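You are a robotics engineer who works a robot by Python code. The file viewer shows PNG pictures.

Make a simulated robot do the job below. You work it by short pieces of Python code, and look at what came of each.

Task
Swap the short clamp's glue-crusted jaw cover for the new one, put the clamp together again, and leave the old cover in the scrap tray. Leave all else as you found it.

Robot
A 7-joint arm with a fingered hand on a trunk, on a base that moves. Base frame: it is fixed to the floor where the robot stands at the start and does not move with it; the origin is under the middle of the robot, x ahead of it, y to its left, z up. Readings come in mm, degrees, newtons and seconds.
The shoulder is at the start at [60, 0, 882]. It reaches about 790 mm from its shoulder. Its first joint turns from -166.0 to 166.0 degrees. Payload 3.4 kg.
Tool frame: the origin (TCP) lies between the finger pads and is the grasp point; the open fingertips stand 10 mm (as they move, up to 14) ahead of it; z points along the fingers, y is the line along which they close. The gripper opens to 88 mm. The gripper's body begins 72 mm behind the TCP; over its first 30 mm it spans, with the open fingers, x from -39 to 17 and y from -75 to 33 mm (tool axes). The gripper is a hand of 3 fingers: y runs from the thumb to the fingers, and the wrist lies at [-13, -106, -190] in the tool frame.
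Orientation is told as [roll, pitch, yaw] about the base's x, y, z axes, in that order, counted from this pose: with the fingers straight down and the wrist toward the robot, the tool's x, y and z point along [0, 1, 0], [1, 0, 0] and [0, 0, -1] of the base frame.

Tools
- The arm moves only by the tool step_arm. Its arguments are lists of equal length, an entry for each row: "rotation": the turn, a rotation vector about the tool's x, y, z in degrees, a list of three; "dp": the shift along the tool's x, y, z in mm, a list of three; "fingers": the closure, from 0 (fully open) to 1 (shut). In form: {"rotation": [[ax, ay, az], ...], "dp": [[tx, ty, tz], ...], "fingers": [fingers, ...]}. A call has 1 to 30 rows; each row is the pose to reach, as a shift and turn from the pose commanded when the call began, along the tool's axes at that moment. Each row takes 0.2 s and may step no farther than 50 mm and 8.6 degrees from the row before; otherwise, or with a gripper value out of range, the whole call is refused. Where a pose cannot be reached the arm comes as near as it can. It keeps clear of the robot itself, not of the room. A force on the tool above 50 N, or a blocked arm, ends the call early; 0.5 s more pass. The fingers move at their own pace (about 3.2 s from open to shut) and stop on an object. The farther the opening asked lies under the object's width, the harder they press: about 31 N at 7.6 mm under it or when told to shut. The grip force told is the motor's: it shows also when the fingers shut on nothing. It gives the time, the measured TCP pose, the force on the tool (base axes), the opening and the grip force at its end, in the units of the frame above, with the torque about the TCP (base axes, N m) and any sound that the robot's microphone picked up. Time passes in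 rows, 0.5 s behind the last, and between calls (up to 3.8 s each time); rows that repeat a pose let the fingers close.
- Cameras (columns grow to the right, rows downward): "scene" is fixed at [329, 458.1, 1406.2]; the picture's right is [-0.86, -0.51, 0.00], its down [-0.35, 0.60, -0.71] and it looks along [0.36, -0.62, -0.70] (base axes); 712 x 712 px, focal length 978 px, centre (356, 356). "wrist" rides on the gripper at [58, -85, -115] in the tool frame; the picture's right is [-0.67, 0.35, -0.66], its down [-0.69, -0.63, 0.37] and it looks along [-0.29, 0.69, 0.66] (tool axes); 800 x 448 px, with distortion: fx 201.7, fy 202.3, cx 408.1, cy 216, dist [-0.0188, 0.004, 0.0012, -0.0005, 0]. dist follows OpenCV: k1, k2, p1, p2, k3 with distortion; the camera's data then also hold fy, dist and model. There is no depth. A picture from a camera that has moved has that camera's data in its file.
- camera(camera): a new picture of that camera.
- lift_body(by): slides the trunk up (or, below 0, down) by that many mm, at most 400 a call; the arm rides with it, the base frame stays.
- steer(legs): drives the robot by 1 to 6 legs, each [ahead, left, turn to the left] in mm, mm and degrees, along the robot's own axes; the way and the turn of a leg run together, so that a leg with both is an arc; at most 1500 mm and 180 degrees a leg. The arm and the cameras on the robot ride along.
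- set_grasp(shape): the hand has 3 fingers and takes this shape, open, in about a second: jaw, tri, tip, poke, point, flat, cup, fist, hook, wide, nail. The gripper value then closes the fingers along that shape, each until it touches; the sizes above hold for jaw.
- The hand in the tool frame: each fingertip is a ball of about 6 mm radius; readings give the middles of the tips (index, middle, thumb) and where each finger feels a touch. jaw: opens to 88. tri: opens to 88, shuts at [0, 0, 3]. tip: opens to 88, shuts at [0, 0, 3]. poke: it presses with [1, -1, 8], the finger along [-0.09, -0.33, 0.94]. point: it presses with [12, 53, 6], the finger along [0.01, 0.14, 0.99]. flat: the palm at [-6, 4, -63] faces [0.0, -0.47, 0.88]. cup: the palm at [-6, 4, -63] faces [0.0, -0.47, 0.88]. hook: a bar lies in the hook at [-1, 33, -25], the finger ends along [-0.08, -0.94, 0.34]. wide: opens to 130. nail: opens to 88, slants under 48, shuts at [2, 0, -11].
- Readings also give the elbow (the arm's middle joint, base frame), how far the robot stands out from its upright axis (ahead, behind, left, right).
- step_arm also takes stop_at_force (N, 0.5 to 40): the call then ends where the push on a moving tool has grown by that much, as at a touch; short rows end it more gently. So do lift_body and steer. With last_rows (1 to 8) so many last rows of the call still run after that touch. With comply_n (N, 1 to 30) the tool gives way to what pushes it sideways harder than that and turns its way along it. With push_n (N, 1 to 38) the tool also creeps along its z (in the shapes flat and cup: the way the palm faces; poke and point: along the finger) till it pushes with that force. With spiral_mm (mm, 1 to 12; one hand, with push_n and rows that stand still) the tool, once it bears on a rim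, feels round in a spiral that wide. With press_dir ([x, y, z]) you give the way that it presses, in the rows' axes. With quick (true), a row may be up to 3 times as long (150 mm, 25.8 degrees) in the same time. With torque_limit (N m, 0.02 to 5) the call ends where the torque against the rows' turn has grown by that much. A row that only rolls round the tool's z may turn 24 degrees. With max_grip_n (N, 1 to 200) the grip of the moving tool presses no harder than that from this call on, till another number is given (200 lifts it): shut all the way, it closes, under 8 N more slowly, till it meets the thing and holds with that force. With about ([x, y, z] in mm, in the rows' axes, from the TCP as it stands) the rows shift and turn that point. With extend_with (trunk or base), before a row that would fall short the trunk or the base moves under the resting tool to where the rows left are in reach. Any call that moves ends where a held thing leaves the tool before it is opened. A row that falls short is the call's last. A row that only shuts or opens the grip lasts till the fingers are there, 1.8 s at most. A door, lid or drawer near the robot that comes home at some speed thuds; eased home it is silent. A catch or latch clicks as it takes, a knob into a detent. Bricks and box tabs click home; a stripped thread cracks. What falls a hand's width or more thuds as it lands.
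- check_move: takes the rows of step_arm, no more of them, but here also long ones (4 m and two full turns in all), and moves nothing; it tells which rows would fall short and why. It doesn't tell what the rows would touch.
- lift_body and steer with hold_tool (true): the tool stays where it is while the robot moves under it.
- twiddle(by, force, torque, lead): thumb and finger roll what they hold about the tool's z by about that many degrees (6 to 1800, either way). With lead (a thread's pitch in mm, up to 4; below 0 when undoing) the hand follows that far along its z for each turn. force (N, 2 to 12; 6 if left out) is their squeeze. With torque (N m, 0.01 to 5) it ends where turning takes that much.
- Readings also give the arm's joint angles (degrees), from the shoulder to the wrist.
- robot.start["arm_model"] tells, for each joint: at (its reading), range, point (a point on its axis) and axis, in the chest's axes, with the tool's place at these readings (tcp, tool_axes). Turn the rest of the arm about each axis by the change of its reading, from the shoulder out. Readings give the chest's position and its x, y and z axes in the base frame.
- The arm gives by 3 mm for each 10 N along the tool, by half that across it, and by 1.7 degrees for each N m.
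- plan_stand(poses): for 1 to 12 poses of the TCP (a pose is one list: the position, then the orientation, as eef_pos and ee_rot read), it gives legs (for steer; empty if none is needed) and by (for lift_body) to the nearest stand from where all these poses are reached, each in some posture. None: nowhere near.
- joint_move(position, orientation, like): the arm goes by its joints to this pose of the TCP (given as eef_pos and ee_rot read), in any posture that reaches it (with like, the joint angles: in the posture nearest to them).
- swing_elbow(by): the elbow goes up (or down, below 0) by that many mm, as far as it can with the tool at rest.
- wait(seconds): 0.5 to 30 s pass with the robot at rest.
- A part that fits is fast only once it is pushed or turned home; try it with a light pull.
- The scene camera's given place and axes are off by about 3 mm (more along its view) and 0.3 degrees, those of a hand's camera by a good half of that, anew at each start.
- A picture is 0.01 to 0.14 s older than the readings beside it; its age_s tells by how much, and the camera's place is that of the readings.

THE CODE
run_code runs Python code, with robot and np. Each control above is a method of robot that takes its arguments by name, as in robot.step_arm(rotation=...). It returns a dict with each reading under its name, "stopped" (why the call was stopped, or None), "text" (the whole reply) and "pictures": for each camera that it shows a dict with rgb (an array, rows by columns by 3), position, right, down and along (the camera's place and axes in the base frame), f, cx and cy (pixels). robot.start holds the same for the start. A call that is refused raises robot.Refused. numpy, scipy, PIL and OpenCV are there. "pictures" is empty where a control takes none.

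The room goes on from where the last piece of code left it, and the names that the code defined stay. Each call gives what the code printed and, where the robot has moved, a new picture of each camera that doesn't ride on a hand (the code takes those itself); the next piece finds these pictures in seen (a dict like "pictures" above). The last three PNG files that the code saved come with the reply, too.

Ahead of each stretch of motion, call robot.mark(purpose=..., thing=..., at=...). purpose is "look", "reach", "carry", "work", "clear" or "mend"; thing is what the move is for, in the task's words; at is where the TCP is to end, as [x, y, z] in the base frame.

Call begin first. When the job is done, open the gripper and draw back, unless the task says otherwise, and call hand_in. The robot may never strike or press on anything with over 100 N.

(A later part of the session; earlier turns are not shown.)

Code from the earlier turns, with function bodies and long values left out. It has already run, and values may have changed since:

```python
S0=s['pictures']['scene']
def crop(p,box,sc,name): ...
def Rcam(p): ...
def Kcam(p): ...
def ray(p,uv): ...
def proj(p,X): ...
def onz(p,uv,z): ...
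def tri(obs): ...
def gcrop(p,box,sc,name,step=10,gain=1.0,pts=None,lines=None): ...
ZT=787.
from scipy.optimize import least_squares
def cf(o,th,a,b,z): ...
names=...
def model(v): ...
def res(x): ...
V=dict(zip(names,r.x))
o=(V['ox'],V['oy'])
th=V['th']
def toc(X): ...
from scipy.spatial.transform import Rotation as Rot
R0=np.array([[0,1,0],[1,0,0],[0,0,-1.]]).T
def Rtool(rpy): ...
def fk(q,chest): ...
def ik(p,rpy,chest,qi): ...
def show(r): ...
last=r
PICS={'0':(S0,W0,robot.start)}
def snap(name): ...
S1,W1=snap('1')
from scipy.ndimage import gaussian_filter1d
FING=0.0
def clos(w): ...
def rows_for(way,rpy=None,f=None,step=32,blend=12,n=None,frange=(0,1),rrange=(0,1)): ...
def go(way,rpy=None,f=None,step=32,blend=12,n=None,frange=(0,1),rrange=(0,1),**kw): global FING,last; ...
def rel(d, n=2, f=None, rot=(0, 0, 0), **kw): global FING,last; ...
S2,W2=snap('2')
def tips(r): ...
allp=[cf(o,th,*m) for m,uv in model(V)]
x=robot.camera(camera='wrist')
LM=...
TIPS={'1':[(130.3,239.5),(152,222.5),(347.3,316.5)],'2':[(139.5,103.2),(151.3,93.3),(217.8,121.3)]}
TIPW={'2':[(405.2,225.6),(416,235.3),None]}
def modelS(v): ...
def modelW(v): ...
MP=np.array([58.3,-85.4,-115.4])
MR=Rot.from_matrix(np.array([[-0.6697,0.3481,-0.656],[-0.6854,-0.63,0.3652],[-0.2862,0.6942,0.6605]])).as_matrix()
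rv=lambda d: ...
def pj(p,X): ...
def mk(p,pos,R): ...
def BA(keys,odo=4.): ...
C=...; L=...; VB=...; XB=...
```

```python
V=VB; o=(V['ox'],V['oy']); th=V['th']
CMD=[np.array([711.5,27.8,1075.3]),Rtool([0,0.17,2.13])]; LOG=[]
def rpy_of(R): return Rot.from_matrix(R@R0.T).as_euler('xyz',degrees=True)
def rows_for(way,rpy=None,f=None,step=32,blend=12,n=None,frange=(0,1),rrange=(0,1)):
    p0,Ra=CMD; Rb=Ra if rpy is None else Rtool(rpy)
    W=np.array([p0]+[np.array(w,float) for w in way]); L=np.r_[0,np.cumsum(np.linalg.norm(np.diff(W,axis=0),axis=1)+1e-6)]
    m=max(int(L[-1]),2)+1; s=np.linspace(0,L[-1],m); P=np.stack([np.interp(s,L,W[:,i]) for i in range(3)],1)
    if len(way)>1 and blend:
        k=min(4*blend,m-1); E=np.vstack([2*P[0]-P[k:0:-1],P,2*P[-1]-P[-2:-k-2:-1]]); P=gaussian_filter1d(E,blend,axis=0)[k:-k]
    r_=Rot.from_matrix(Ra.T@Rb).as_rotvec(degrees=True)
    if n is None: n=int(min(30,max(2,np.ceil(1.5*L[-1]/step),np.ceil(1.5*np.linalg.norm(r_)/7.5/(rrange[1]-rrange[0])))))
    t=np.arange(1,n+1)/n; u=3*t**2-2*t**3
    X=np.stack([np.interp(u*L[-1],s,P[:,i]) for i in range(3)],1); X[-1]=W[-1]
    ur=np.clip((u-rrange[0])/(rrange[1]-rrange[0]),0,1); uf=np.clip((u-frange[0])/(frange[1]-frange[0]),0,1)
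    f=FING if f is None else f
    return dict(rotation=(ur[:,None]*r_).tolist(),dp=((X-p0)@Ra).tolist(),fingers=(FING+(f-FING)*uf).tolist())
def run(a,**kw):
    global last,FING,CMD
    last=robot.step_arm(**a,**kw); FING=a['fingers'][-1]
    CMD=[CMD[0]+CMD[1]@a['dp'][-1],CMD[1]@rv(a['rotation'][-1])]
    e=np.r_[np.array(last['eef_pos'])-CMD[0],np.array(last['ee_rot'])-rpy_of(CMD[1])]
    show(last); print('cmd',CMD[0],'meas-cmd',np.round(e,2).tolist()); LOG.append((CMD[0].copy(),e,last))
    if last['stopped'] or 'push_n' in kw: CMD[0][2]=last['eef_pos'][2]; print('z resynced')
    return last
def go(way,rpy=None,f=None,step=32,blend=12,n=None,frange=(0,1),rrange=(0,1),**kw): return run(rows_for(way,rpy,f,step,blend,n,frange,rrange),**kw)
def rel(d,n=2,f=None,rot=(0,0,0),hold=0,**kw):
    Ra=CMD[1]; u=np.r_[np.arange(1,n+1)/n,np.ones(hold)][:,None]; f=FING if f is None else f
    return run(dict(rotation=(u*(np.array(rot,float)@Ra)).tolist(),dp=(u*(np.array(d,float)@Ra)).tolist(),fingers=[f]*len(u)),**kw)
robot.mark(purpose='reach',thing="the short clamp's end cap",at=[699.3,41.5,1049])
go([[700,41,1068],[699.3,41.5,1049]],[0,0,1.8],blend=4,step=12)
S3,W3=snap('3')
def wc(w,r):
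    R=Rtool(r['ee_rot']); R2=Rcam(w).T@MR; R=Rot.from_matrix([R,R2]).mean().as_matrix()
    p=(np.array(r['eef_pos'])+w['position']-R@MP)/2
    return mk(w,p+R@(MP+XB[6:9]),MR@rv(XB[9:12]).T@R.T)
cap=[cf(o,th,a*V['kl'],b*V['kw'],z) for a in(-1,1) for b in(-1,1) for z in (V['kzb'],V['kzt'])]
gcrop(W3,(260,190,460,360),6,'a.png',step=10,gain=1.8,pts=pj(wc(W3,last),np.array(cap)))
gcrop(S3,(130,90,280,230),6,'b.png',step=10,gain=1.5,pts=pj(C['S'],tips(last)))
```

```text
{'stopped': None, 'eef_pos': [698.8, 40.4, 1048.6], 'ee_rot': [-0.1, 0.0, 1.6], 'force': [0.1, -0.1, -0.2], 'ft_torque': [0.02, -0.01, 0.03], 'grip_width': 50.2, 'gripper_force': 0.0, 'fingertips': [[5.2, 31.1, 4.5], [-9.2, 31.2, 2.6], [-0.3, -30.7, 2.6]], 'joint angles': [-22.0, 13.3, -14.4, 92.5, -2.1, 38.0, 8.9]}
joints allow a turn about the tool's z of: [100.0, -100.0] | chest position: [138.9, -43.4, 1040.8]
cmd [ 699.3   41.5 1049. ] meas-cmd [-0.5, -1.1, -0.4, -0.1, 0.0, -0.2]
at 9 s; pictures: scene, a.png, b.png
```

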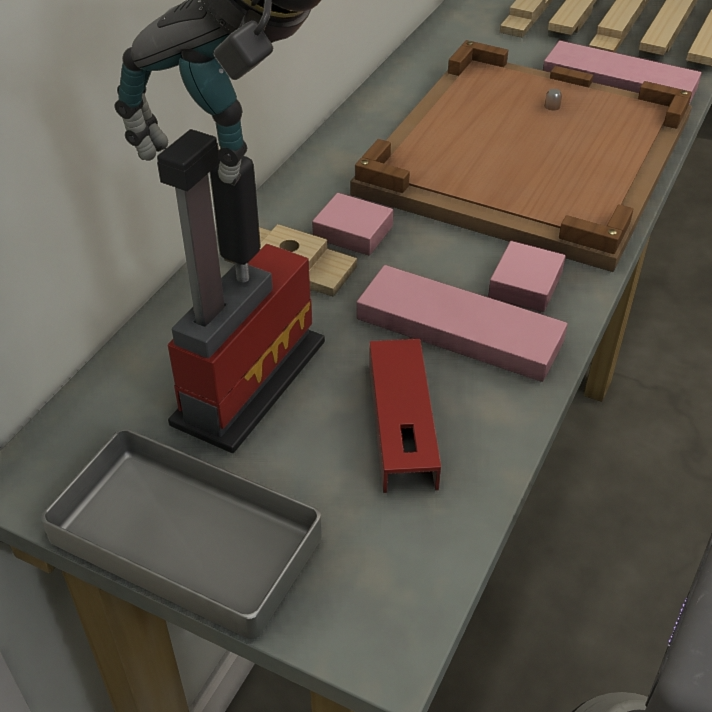

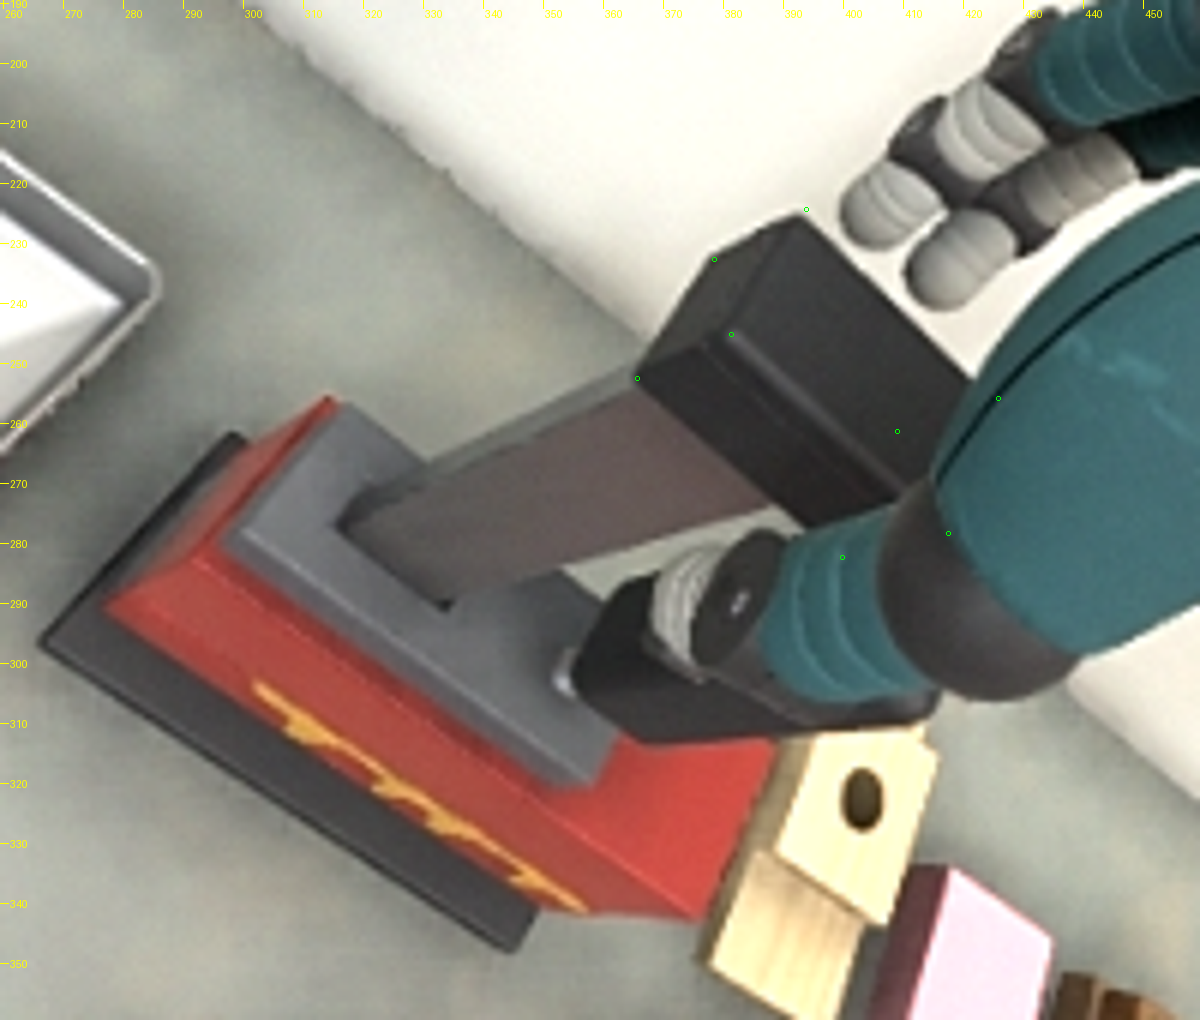

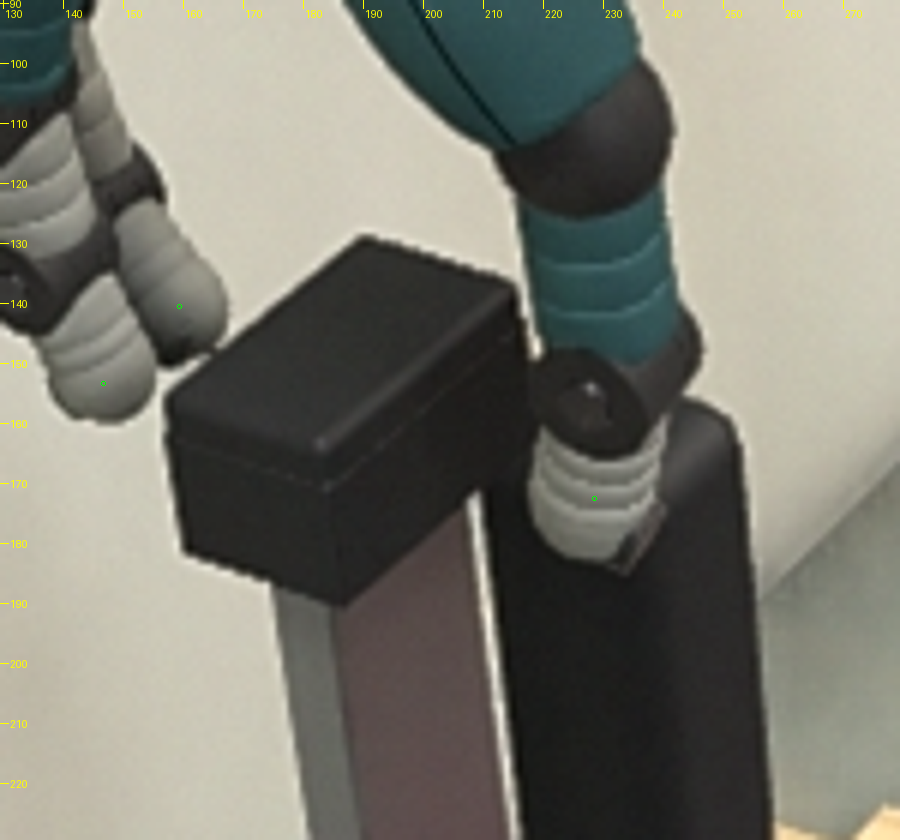

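```python
robot.mark(purpose='reach',thing="the short clamp's end cap",at=[699.3,41.5,1049])
rel([0,0,0],n=1,f=1.0,hold=2,max_grip_n=25)
CAPG=[CMD[0].copy(),CMD[1].copy()]
S4,W4=snap('4')
gcrop(W4,(260,190,460,360),6,'a.png',step=10,gain=1.8,pts=pj(wc(W4,last),np.array(cap)))
gcrop(S4,(130,90,280,230),6,'b.png',step=10,gain=1.5,pts=pj(C['S'],np.array(cap)))
```

```text
{'stopped': None, 'eef_pos': [700.3, 39.3, 1047.5], 'ee_rot': [0.0, 0.0, 1.6], 'force': [1.1, -0.3, -0.2], 'ft_torque': [0.0, -0.03, 0.02], 'grip_width': 13.2, 'gripper_force': 24.9, 'fingertips': [[6.1, 12.5, 4.3], [-9.4, 13.9, 2.8], [0.1, -15.4, 2.3]], 'joint angles': [-21.9, 13.3, -14.4, 92.6, -2.0, 37.9, 8.7]}
mean force: [0.96, 0.43, 0.17] | touch: [[6.2, 10.6, 4.2], [-9.6, 10.8, 2.7], [0.7, -11.9, 2.4]] | joints allow a turn about the tool's z of: [100.0, -100.0] | chest position: [139.2, -43.4, 1040.8]
cmd [ 699.3   41.5 1049. ] meas-cmd [1.0, -2.2, -1.5, 0.0, 0.0, -0.2]
at 11 s; pictures: scene, a.png, b.png
```

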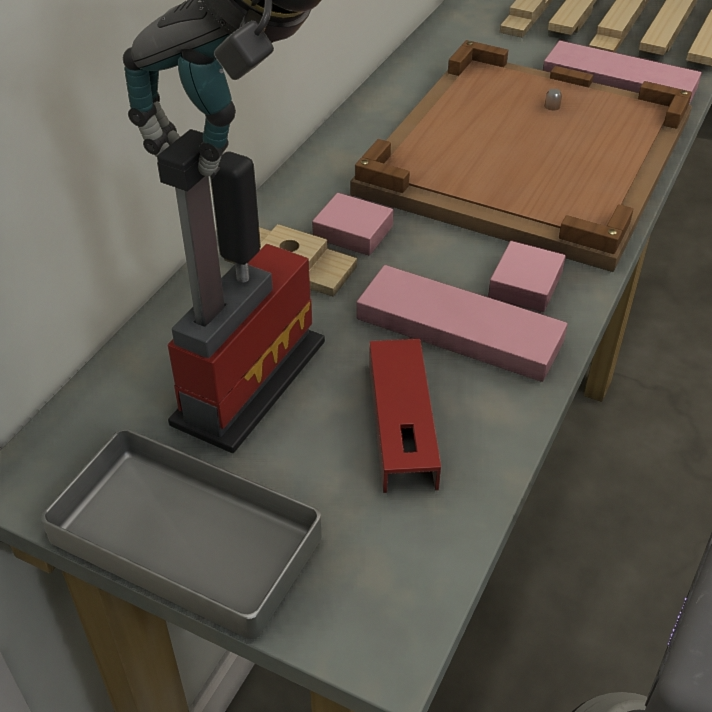

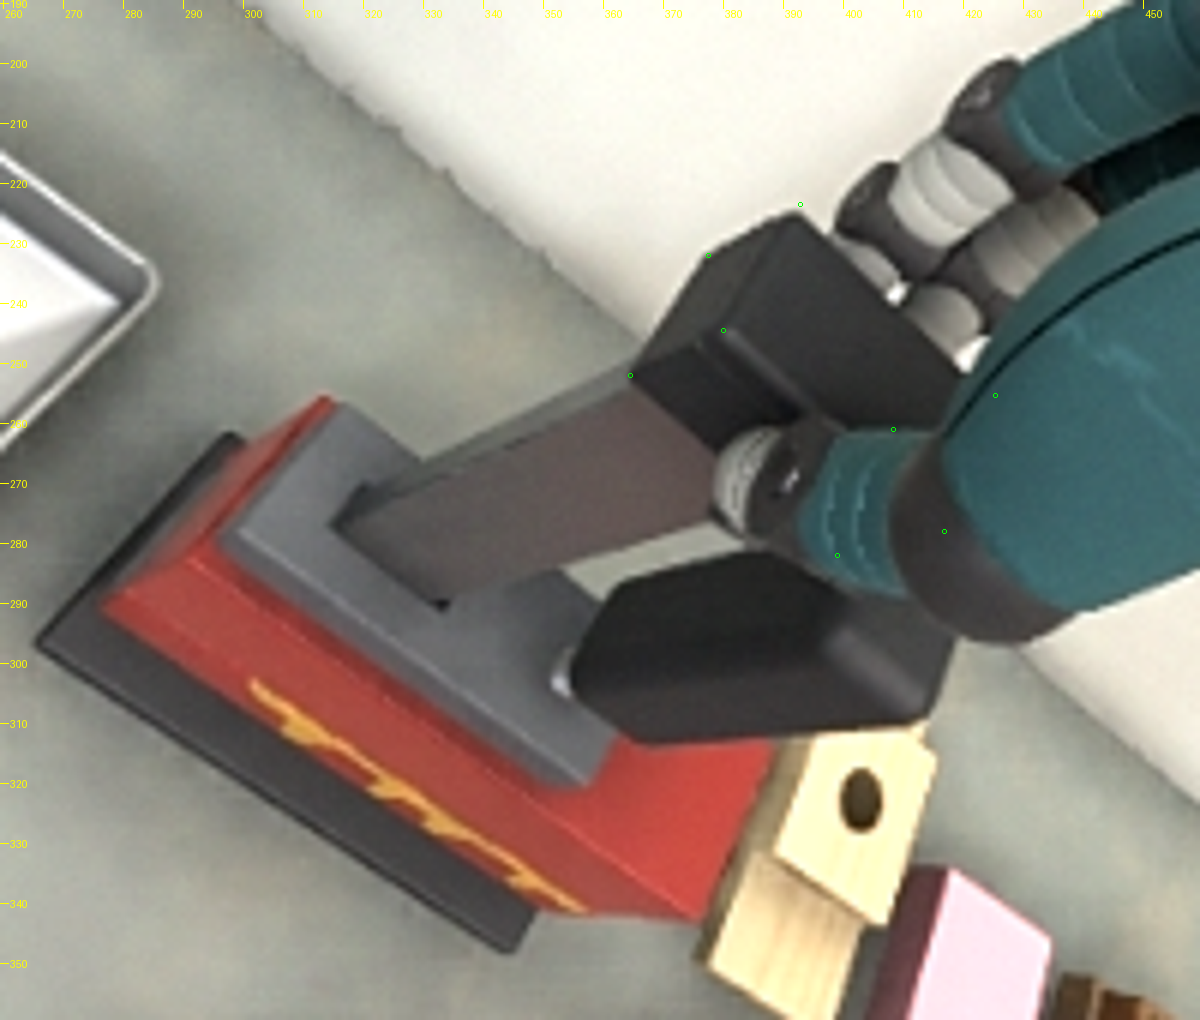

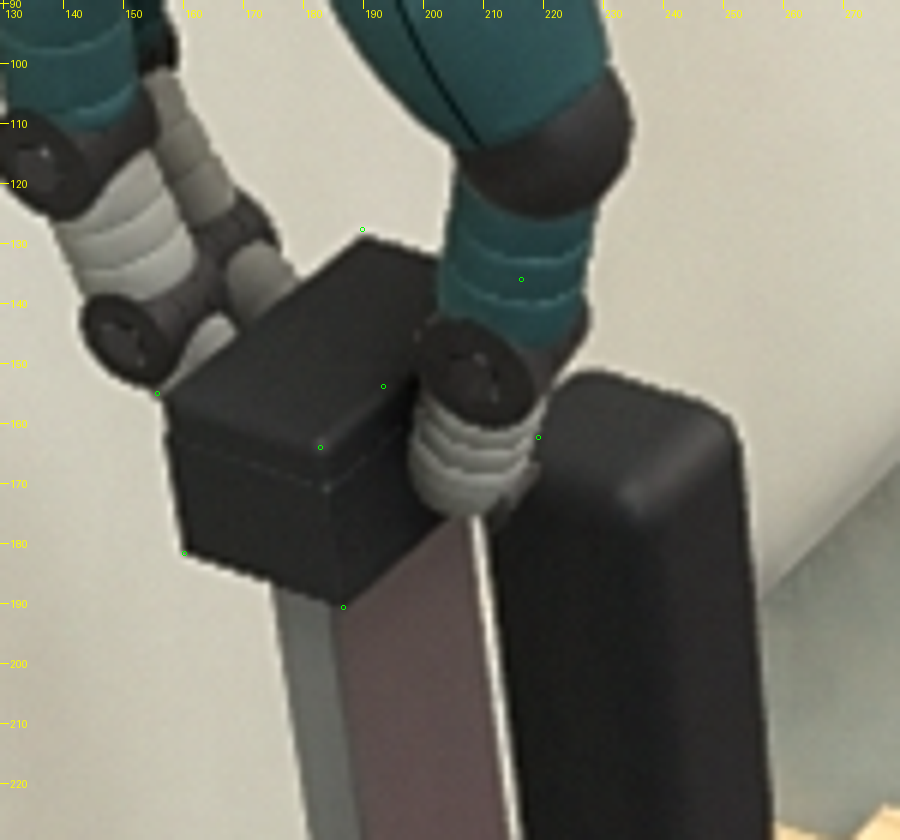

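```python
robot.mark(purpose='work',thing="the short clamp's end cap",at=[699.3,41.5,1079])
rel([0,0,9],n=5)
if not last['stopped'] and abs(last['force'][2])<3: rel([0,0,21],n=4)
S5,W5=snap('5')
gcrop(W5,(240,190,460,360),5,'a.png',step=10,gain=1.8,pts=pj(wc(W4,PICS['4'][2]),np.array(cap)))
gcrop(S5,(130,70,280,230),6,'b.png',step=10,gain=1.5,pts=pj(C['S'],np.array(cap)+CMD[0]-CAPG[0]))
```

```text
{'stopped': None, 'eef_pos': [700.3, 39.3, 1056.1], 'ee_rot': [0.0, 0.0, 1.6], 'force': [-0.7, -0.5, -0.6], 'ft_torque': [-0.03, 0.02, -0.01], 'grip_width': 13.1, 'gripper_force': 25.2, 'fingertips': [[6.1, 10.7, 3.5], [-8.4, 12.6, 3.0], [0.6, -15.7, 1.7]], 'joint angles': [-21.8, 13.4, -14.3, 90.7, -1.9, 39.7, 8.6]}
touch: [[6.0, 9.0, 4.0], [-9.0, 8.9, 3.2], [1.0, -13.2, 2.1]] | joints allow a turn about the tool's z of: [90.0, -100.0] | chest position: [138.8, -43.4, 1040.8] | heard: pop
cmd [ 699.3   41.5 1058. ] meas-cmd [1.0, -2.2, -1.9, 0.0, 0.0, -0.2]
{'stopped': None, 'eef_pos': [700.7, 40.1, 1077.9], 'ee_rot': [-0.1, 0.0, 1.6], 'force': [0.6, -0.4, 0.9], 'ft_torque': [-0.01, 0.03, -0.01], 'grip_width': 13.2, 'gripper_force': 25.3, 'fingertips': [[6.1, 10.7, 3.5], [-8.4, 12.6, 3.0], [0.6, -15.7, 1.7]], 'joint angles': [-21.6, 12.8, -14.3, 87.5, -1.8, 43.5, 8.2]}
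touch: [[5.4, 9.4, 3.7], [-8.7, 8.5, 2.9], [0.8, -12.7, 1.6]] | joints allow a turn about the tool's z of: [90.0, -90.0] | chest position: [139.0, -43.4, 1040.8]
cmd [ 699.3   41.5 1079. ] meas-cmd [1.4, -1.4, -1.1, -0.1, 0.0, -0.2]
at 13 s; pictures: scene, a.png, b.png
```

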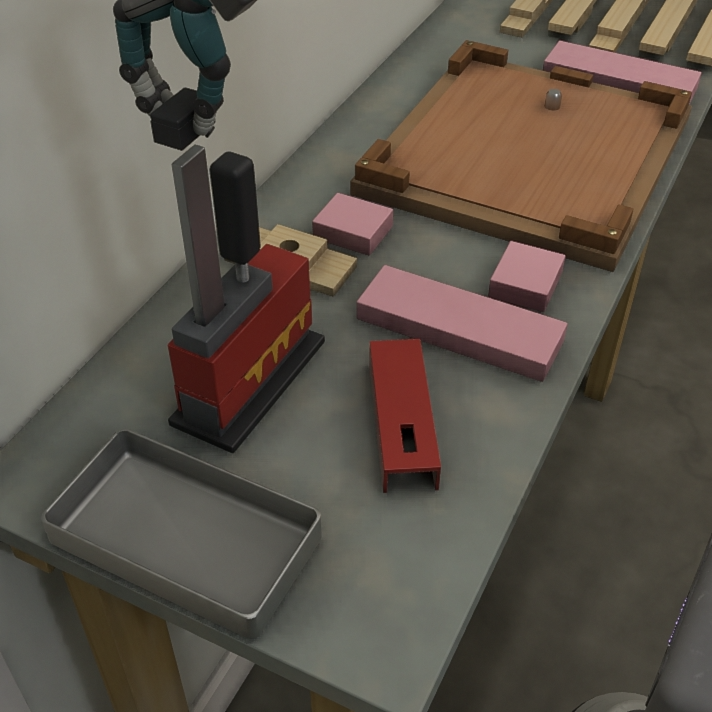

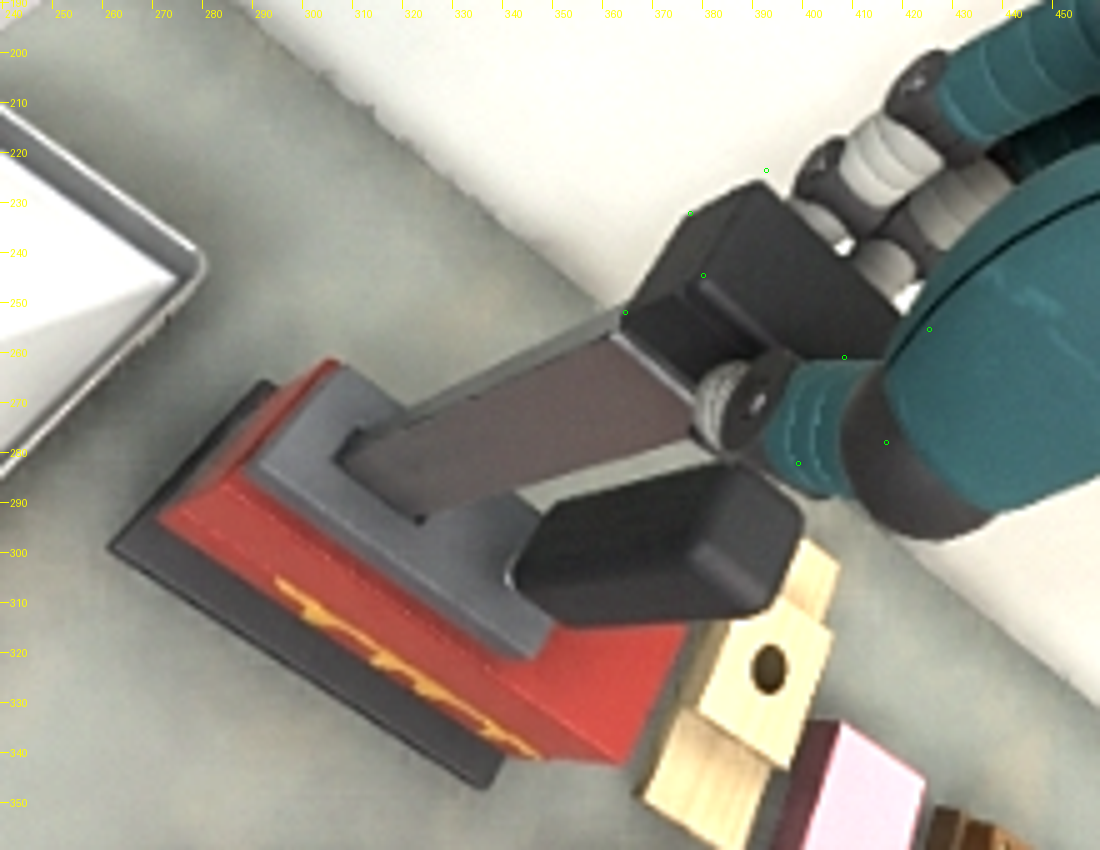

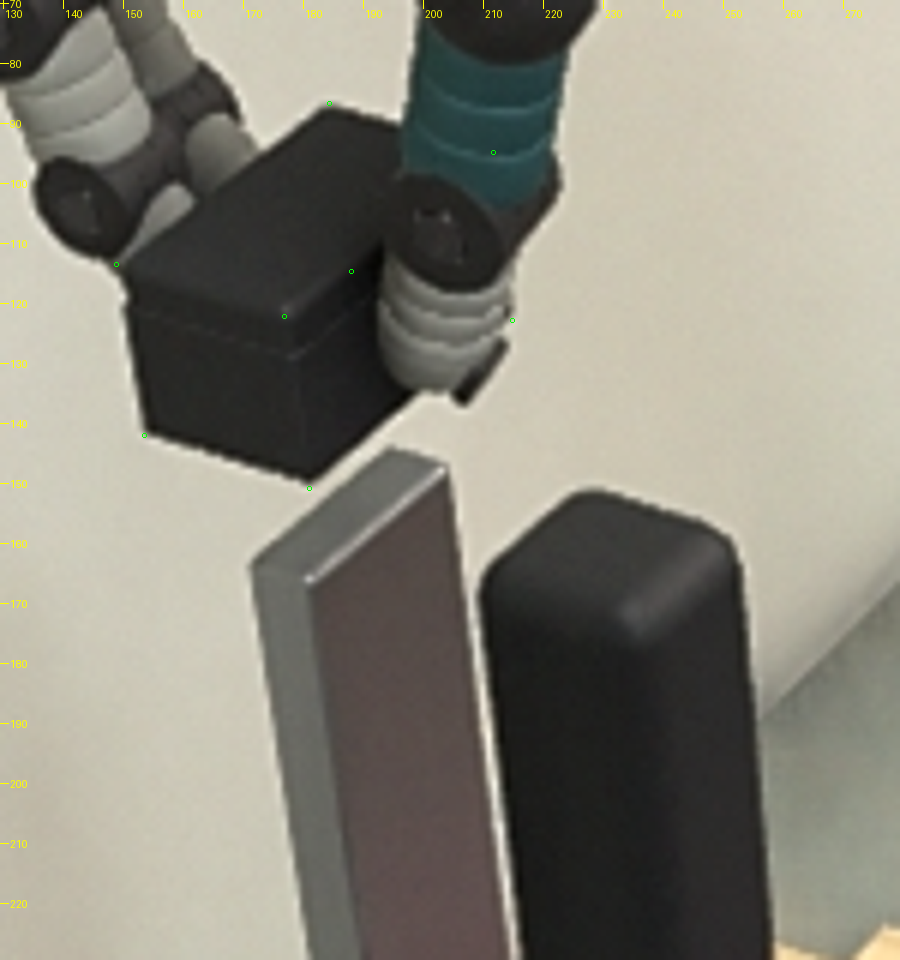

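```python
CS=C['S']; ZT=801.
for uv in [(125,428),(324,511),(252,622),(41,518)]: print('tray',onz(CS,uv,ZT+28))
for uv in [(0,527),(350,690),(432,690),(590,356)]: print('edge',onz(CS,uv,ZT))
a=rows_for([[622,54,1079],[615,55,822]],step=42,blend=22)
ck=robot.check_move(**a); print(ck['text'])
```

```text
tray [737.7 113.1 829. ]
tray [562.4 102.1 829. ]
tray [556.2 202.2 829. ]
tray [734.1 210.1 829. ]
edge [774.4 219.6 801. ]
edge [483.8 198.3 801. ]
edge [437.6 171.2 801. ]
edge [ 459.6 -176.1  801. ]
every row is in reach
fingertips at the last pose, as now bent (base frame): [[628.0, 61.0, 818.0], [630.0, 46.0, 819.0], [600.0, 55.0, 820.0]]
at 13 s; pictures: scene
```

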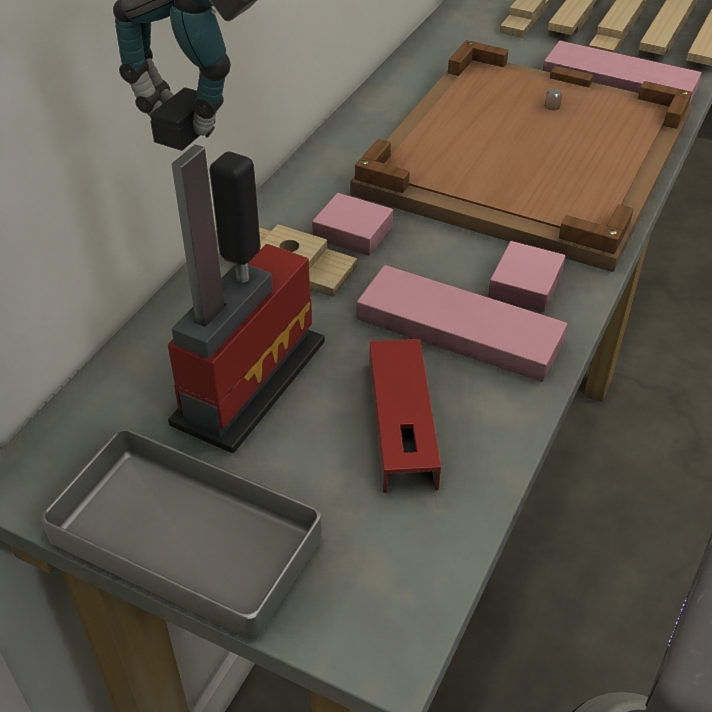

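```python
robot.mark(purpose='carry',thing="the short clamp's end cap",at=[615,55,812])
run(a)
rel([0,0,-13],n=8,stop_at_force=2.5)
S6,W6=snap('6')
gcrop(W6,(240,150,500,400),4,'a.png',step=10,gain=1.5,pts=pj(wc(W4,PICS['4'][2]),np.array(cap)))
gcrop(S6,(240,370,380,510),6,'b.png',step=10,gain=1.5)
```

```text
{'stopped': None, 'eef_pos': [616.4, 54.0, 822.2], 'ee_rot': [-0.1, 0.0, 1.6], 'force': [-0.5, 0.3, -0.4], 'ft_torque': [0.03, -0.03, -0.03], 'grip_width': 12.9, 'gripper_force': 25.1, 'fingertips': [[6.1, 10.7, 3.5], [-8.4, 12.6, 3.0], [2.1, -15.7, 2.2]], 'joint angles': [-46.3, 28.7, -33.7, 126.1, -32.3, -7.4, 52.8]}
touch: [[5.9, 9.2, 3.7], [-8.6, 9.2, 2.6], [2.2, -13.1, 1.9]] | joints allow a turn about the tool's z of: [190.0, -350.0] | chest position: [138.9, -43.2, 1040.8]
cmd [615.  55. 822.] meas-cmd [1.4, -1.0, 0.2, -0.1, 0.0, -0.2]
{'stopped': "stopped in row 8: the force on the tool changed by as much as was asked; the commanded pose now lies on the row's line, as far along as the tool got", 'eef_pos': [617.9, 53.7, 813.7], 'ee_rot': [-0.1, 0.0, 1.6], 'force': [0.2, 0.5, 0.3], 'ft_torque': [-0.01, -0.01, 0.0], 'grip_width': 12.9, 'gripper_force': 25.2, 'fingertips': [[6.1, 10.7, 3.5], [-8.4, 12.6, 3.0], [2.1, -15.7, 2.2]], 'joint angles': [-46.5, 31.2, -33.9, 125.5, -31.1, -9.1, 52.8]}
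touch: [[5.8, 8.8, 3.6], [-8.7, 9.0, 3.7], [1.1, -13.0, 1.5]] | joints allow a turn about the tool's z of: [180.0, -350.0] | chest position: [138.8, -43.2, 1040.7] | stopped in row 8: the force on the tool changed by as much as was asked; the commanded pose now lies on the row's line, as far along as the tool got
cmd [615.  55. 809.] meas-cmd [2.9, -1.3, 4.7, -0.1, 0.0, -0.2]
z resynced
at 19 s; pictures: scene, a.png, b.png
```

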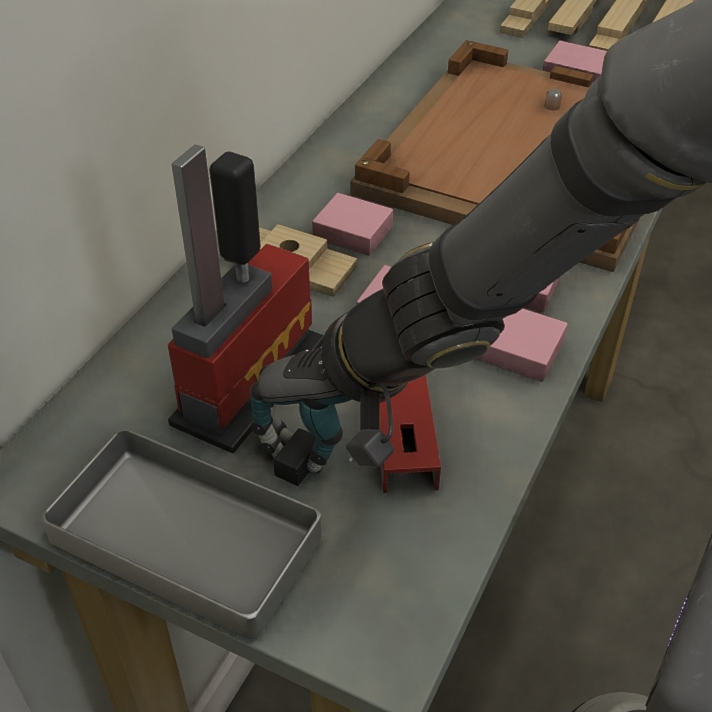

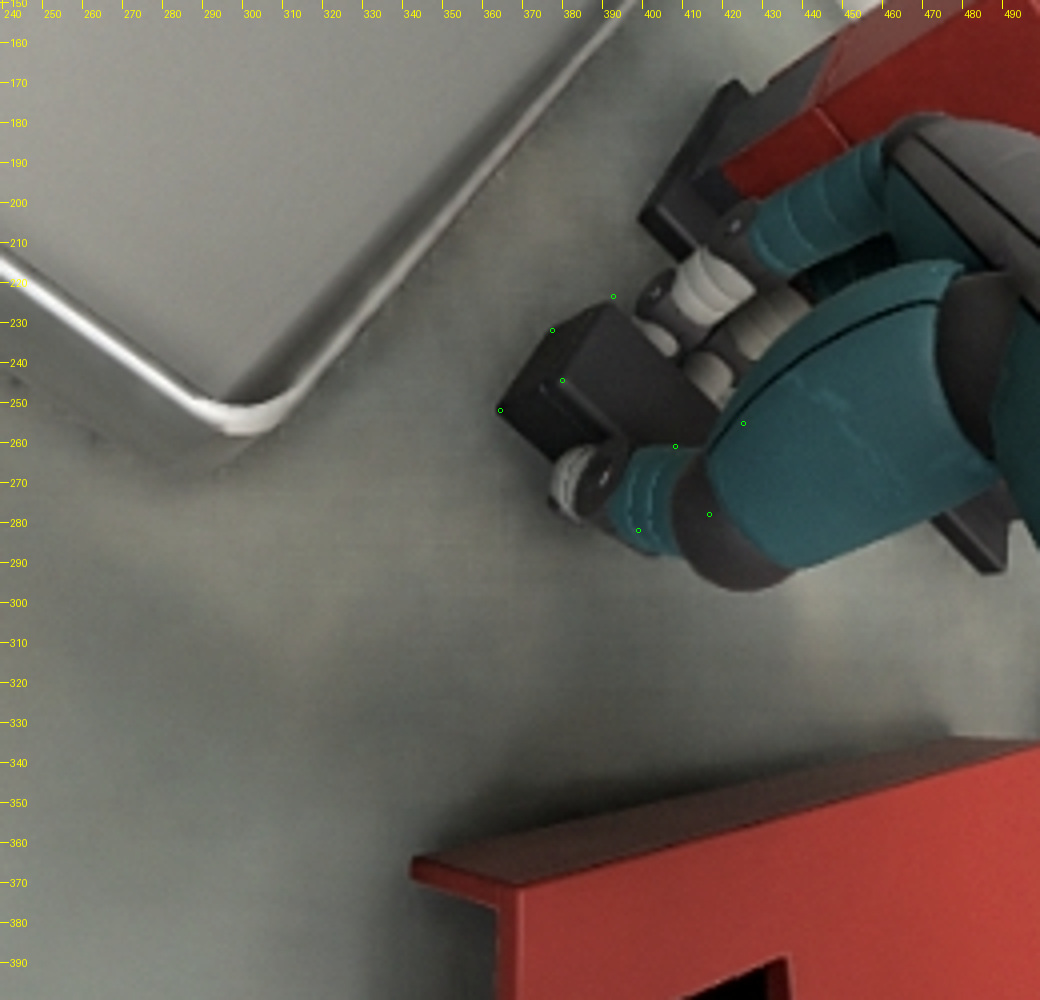

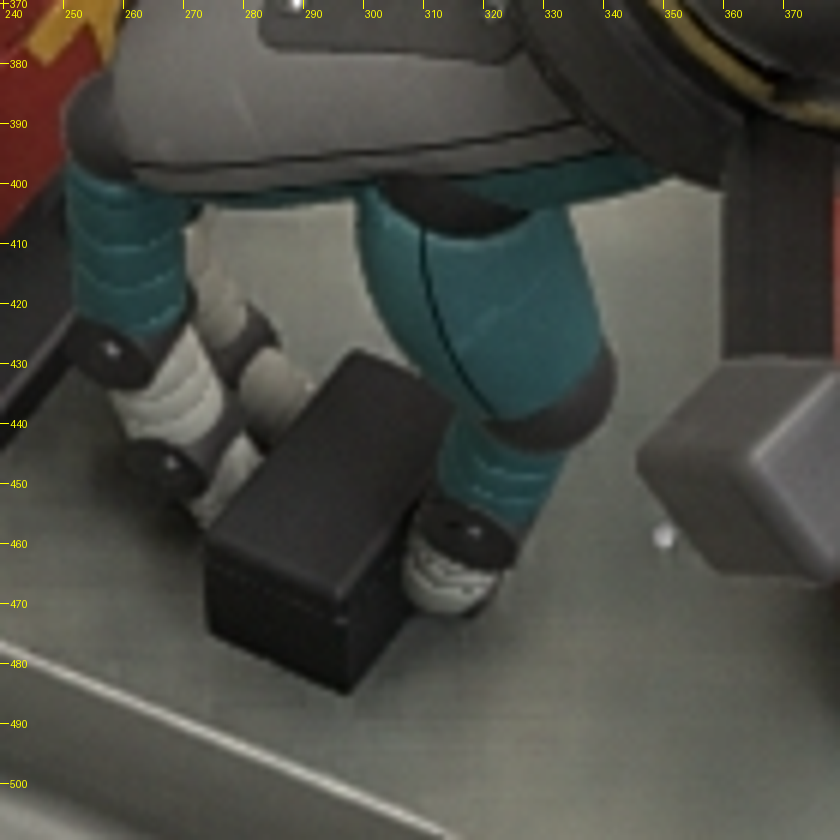

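```python
CAPP=[CMD[0].copy(),CMD[1].copy()]; print(W6['position']-Rtool(last['ee_rot'])@MP)
for k in '345': print(k,PICS[k][1]['position']-Rtool(PICS[k][2]['ee_rot'])@MP)
def box(a0,a1,w,z0,z1,oo=None,t=None):
    oo=o if oo is None else oo; t=th if t is None else t
    P=[cf(oo,t,a,b,z) for z in(z0,z1) for a,b in((a0,-w),(a1,-w),(a1,w),(a0,w))]
    return [(P[i],P[j]) for i,j in[(0,1),(1,2),(2,3),(3,0),(4,5),(5,6),(6,7),(7,4),(0,4),(1,5),(2,6),(3,7)]]
def ln(c,E): return [tuple(map(tuple,pj(c,np.array(e)))) for e in E]
E=box(-13,13,3.9,911,1051.5)+box(33.5,59.5,13,931,1019)
gcrop(S5,(150,130,290,340),5,'a.png',gain=1.6,lines=ln(CS,E))
gcrop(W5,(290,230,420,340),8,'b.png',gain=1.8,lines=ln(wc(W5,PICS['5'][2]),E))
```

```text
[617.8  52.9 812.1]
3 [ 699.4   41.2 1048.4]
4 [ 699.5   39.6 1047.8]
5 [ 700.6   39.7 1077.7]
at 19 s; pictures: a.png, b.png
```

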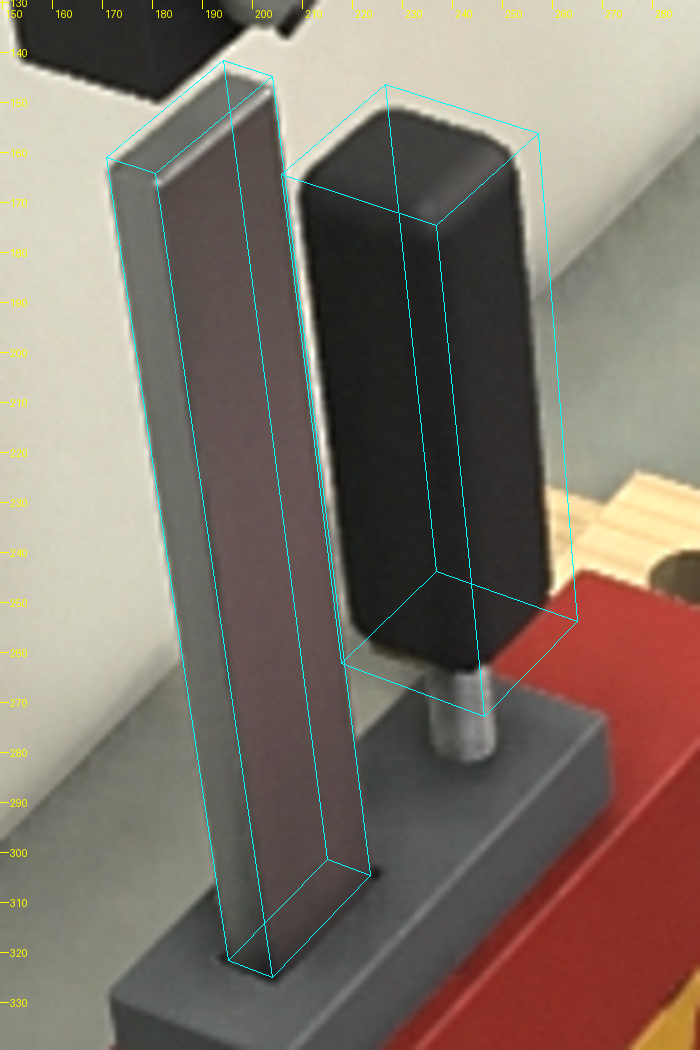

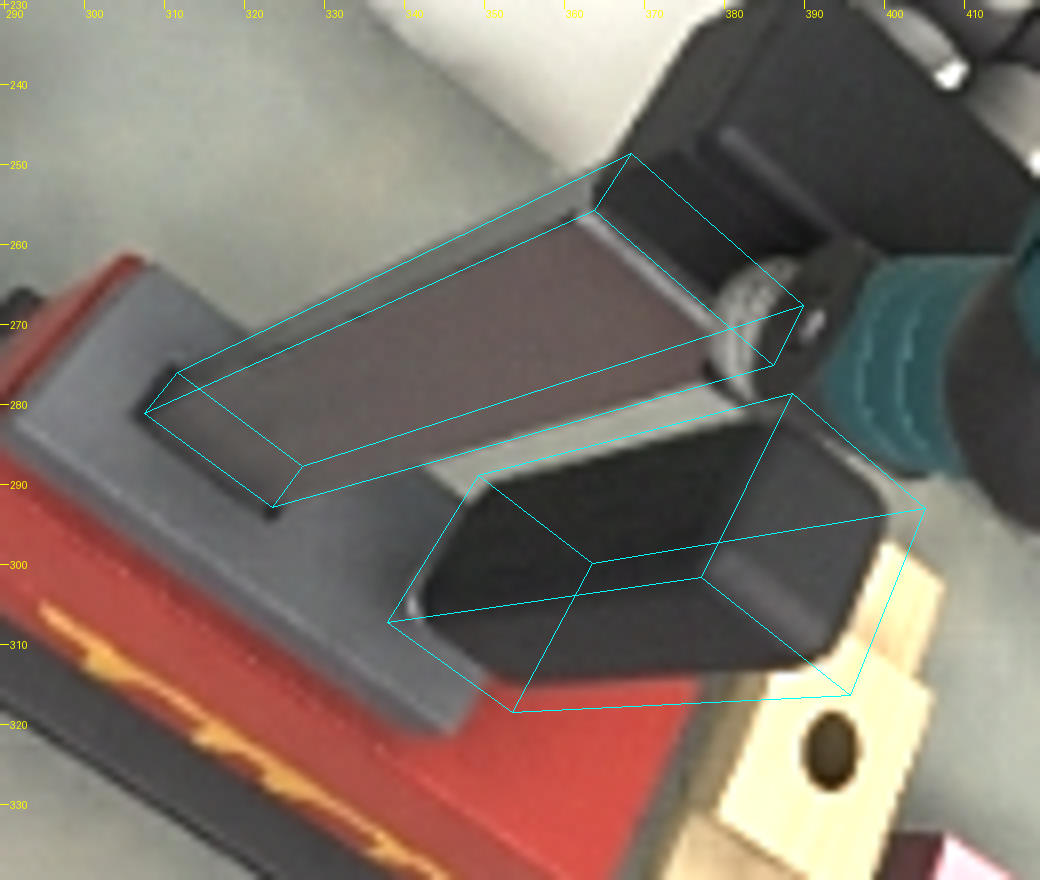

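```python
CMD=[np.array([616.5,53.4,812.9]),Rtool([-0.07,0,1.6])]
CAPG=[np.array([700.0,39.8,1047.8]),Rtool([-0.05,0,1.6])]; CAPP=[np.array([617.5,53.3,812.9]),Rtool([-0.07,0,1.6])]
robot.mark(purpose='clear',thing="the short clamp's end cap",at=[616.5,53.4,813])
rel([0,0,0],n=1,f=clos(44))
S7,W7=snap('7')
robot.mark(purpose='reach',thing="the short clamp's sliding jaw",at=[701.8,-3.9,996])
go([[616.5,53.4,860],[622,-4,1050],[701.8,-3.9,1050],[701.8,-3.9,1032]],[0,0,1.8],f=clos(48),step=42,blend=12)
S8,W8=snap('8')
E=box(-13,13,3.9,911,1050)+box(34,58,12,935,1019)
gcrop(W8,(260,180,460,350),6,'a.png',gain=1.8,lines=ln(wc(W8,last),E))
gcrop(S8,(240,390,360,510),6,'b.png',gain=1.6)
```

```text
{'stopped': None, 'eef_pos': [617.8, 54.2, 813.4], 'ee_rot': [-0.1, 0.0, 1.6], 'force': [-0.7, 0.0, -0.3], 'ft_torque': [0.0, -0.03, 0.03], 'grip_width': 42.2, 'gripper_force': 0.1, 'fingertips': [[5.3, 28.0, 4.7], [-9.2, 28.1, 3.2], [0.3, -28.8, 3.2]], 'joint angles': [-46.7, 31.3, -34.0, 125.5, -31.0, -9.0, 52.8]}
mean force: [0.12, 0.17, 0.91] | joints allow a turn about the tool's z of: [180.0, -350.0] | chest position: [138.9, -43.2, 1040.8]
cmd [616.5  53.4 812.9] meas-cmd [1.3, 0.8, 0.5, -0.03, 0.0, -0.0]
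{'stopped': None, 'eef_pos': [703.1, -3.0, 1032.3], 'ee_rot': [0.1, 0.0, 1.6], 'force': [-0.9, 0.6, 0.2], 'ft_torque': [0.0, 0.0, -0.02], 'grip_width': 47.5, 'gripper_force': 0.0, 'fingertips': [[5.0, 30.0, 3.7], [-9.6, 30.1, 2.9], [0.2, -30.3, 1.6]], 'joint angles': [-6.7, 13.4, -3.9, 95.2, 0.0, 34.4, 1.8]}
joints allow a turn about the tool's z of: [110.0, -100.0] | chest position: [138.9, -43.5, 1040.8]
cmd [ 701.8   -3.9 1032. ] meas-cmd [1.3, 0.9, 0.3, 0.1, 0.0, -0.2]
at 23 s; pictures: scene, a.png, b.png
```

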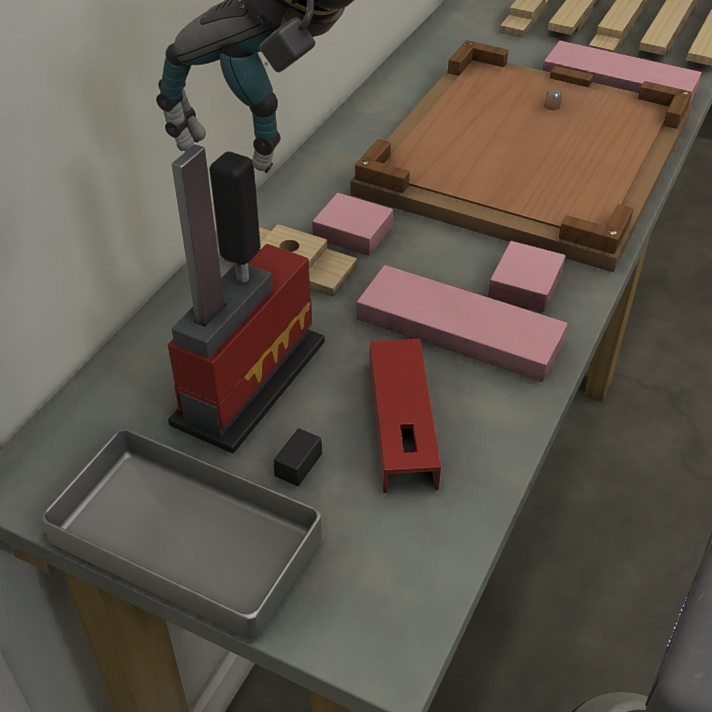

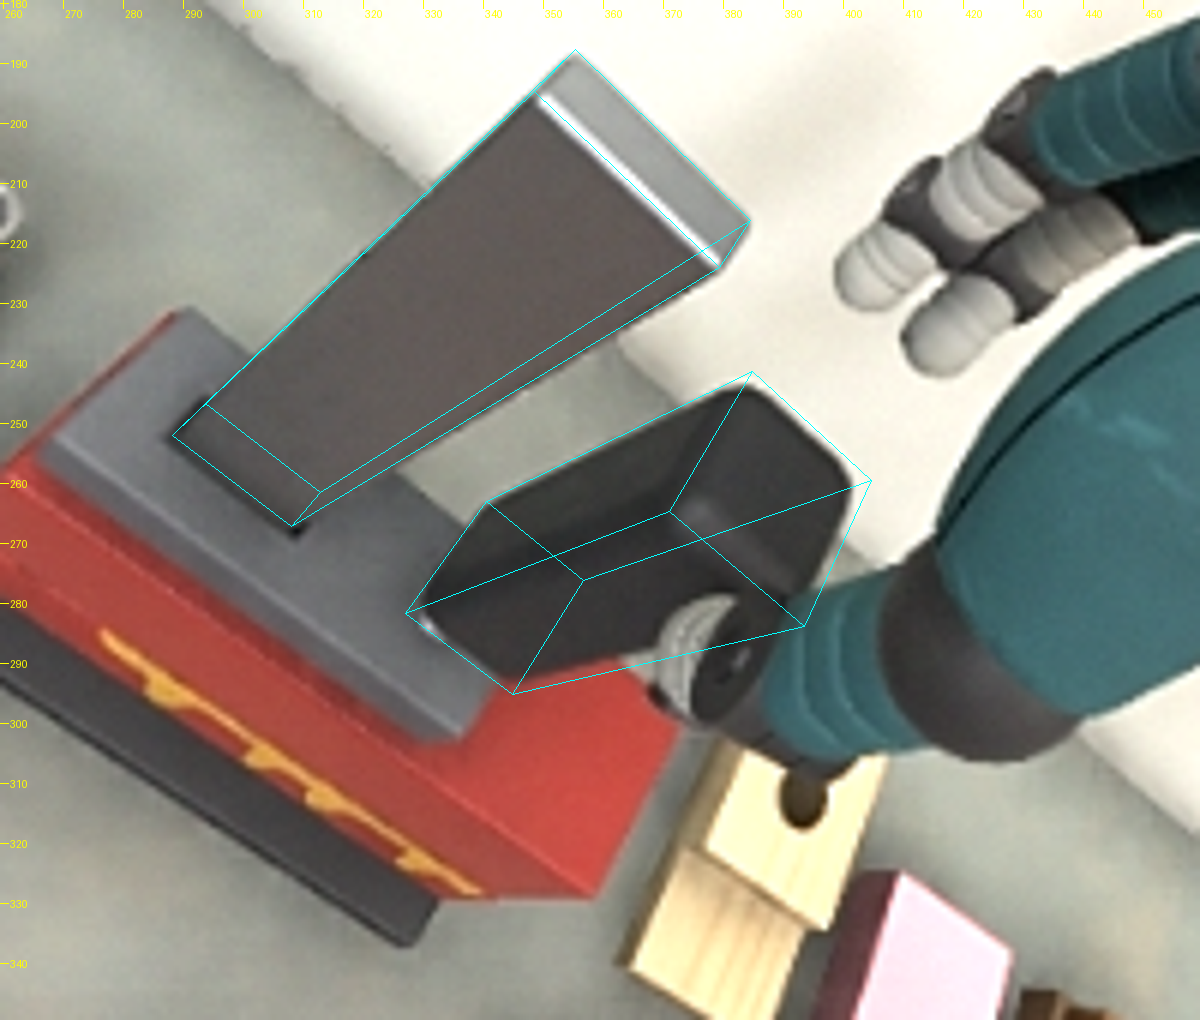

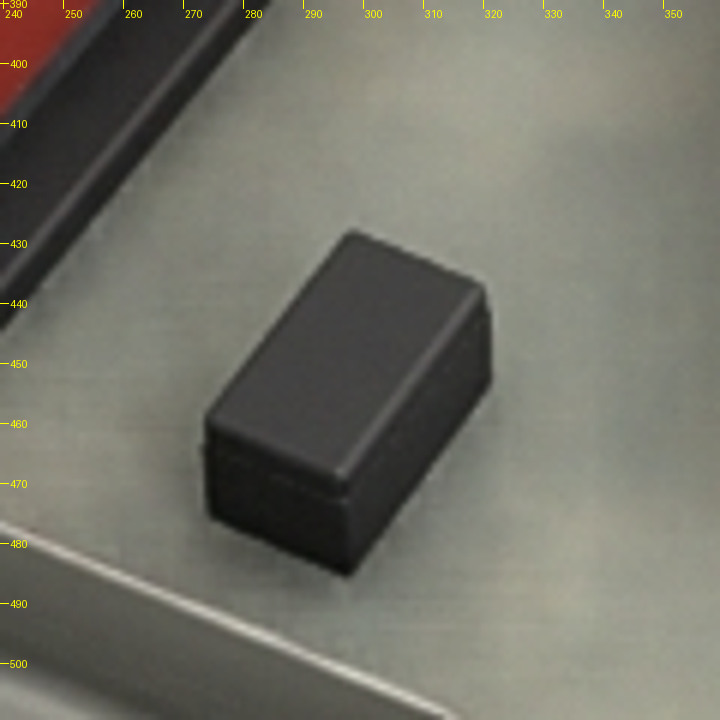

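```python
def campose(k):
    w=PICS[k][1]; R=Rcam(w).T@MR; return w['position']-R@MP, np.round(rpy_of(R),2).tolist()
print(campose('7'),campose('8'))
CMD=[CMD[0]+[1.2,0.6,0.2],Rtool([0.03,0,1.68])]
robot.mark(purpose='reach',thing="the short clamp's sliding jaw",at=[701.8,-3.9,996])
go([[701.9,-3.9,996]],[0,0,1.8],step=16)
rel([0,0,0],n=1,f=1.0,hold=2,max_grip_n=31)
S9,W9=snap('9'); print(campose('9'))
JG=[CMD[0].copy(),CMD[1].copy()]
EJ=box(34,58,12,935,1019)+box(V['ca0'],V['ca1'],V['jw'],V['czt'],V['jzt'])+box(V['ga0'],V['ga1'],V['gw'],V['jzt'],V['gzt'])
EB=box(-13,13,3.9,850,1050)
gcrop(W9,(240,150,460,350),5,'a.png',gain=1.8,lines=ln(wc(W9,last),EJ+EB))
gcrop(S9,(150,100,340,460),3,'b.png',gain=1.6,lines=ln(CS,EJ+EB))
```

```text
(array([617.7,  53.7, 811.7]), [-0.03, 0.05, 1.69]) (array([ 703.8,   -2.8, 1030.1]), [0.21, -0.11, 1.75])
{'stopped': None, 'eef_pos': [700.4, -3.7, 993.0], 'ee_rot': [0.1, 0.0, 1.6], 'force': [-1.0, 0.1, 0.5], 'ft_torque': [0.01, 0.04, 0.01], 'grip_width': 47.5, 'gripper_force': 0.0, 'fingertips': [[5.0, 30.0, 3.7], [-9.6, 30.1, 2.9], [0.2, -30.3, 1.6]], 'joint angles': [-6.6, 15.0, -3.8, 100.3, 0.1, 27.8, 1.7]}
joints allow a turn about the tool's z of: [120.0, -110.0] | chest position: [139.0, -43.5, 1040.8]
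cmd [701.9  -3.9 996. ] meas-cmd [-1.5, 0.2, -3.0, 0.1, 0.0, -0.2]
{'stopped': None, 'eef_pos': [700.9, -2.9, 992.9], 'ee_rot': [0.2, 0.0, 2.1], 'force': [-0.1, 0.7, 0.3], 'ft_torque': [0.0, 0.01, -0.02], 'grip_width': 15.5, 'gripper_force': 30.6, 'fingertips': [[4.6, 15.6, 3.2], [-10.7, 14.8, 2.9], [0.2, -16.8, 2.5]], 'joint angles': [-6.2, 15.0, -3.5, 100.3, 0.7, 27.7, 0.8]}
mean force: [0.47, -0.03, 0.04] | touch: [[4.8, 12.0, 3.5], [-9.8, 12.0, 3.2], [-0.3, -13.8, 1.9]] | joints allow a turn about the tool's z of: [120.0, -110.0] | chest position: [139.1, -43.4, 1040.7]
cmd [701.9  -3.9 996. ] meas-cmd [-1.0, 1.0, -3.1, 0.2, 0.0, 0.3]
(array([699.5,  -3.5, 994. ]), [0.24, -0.19, 2.18])
at 27 s; pictures: scene, a.png, b.png
```

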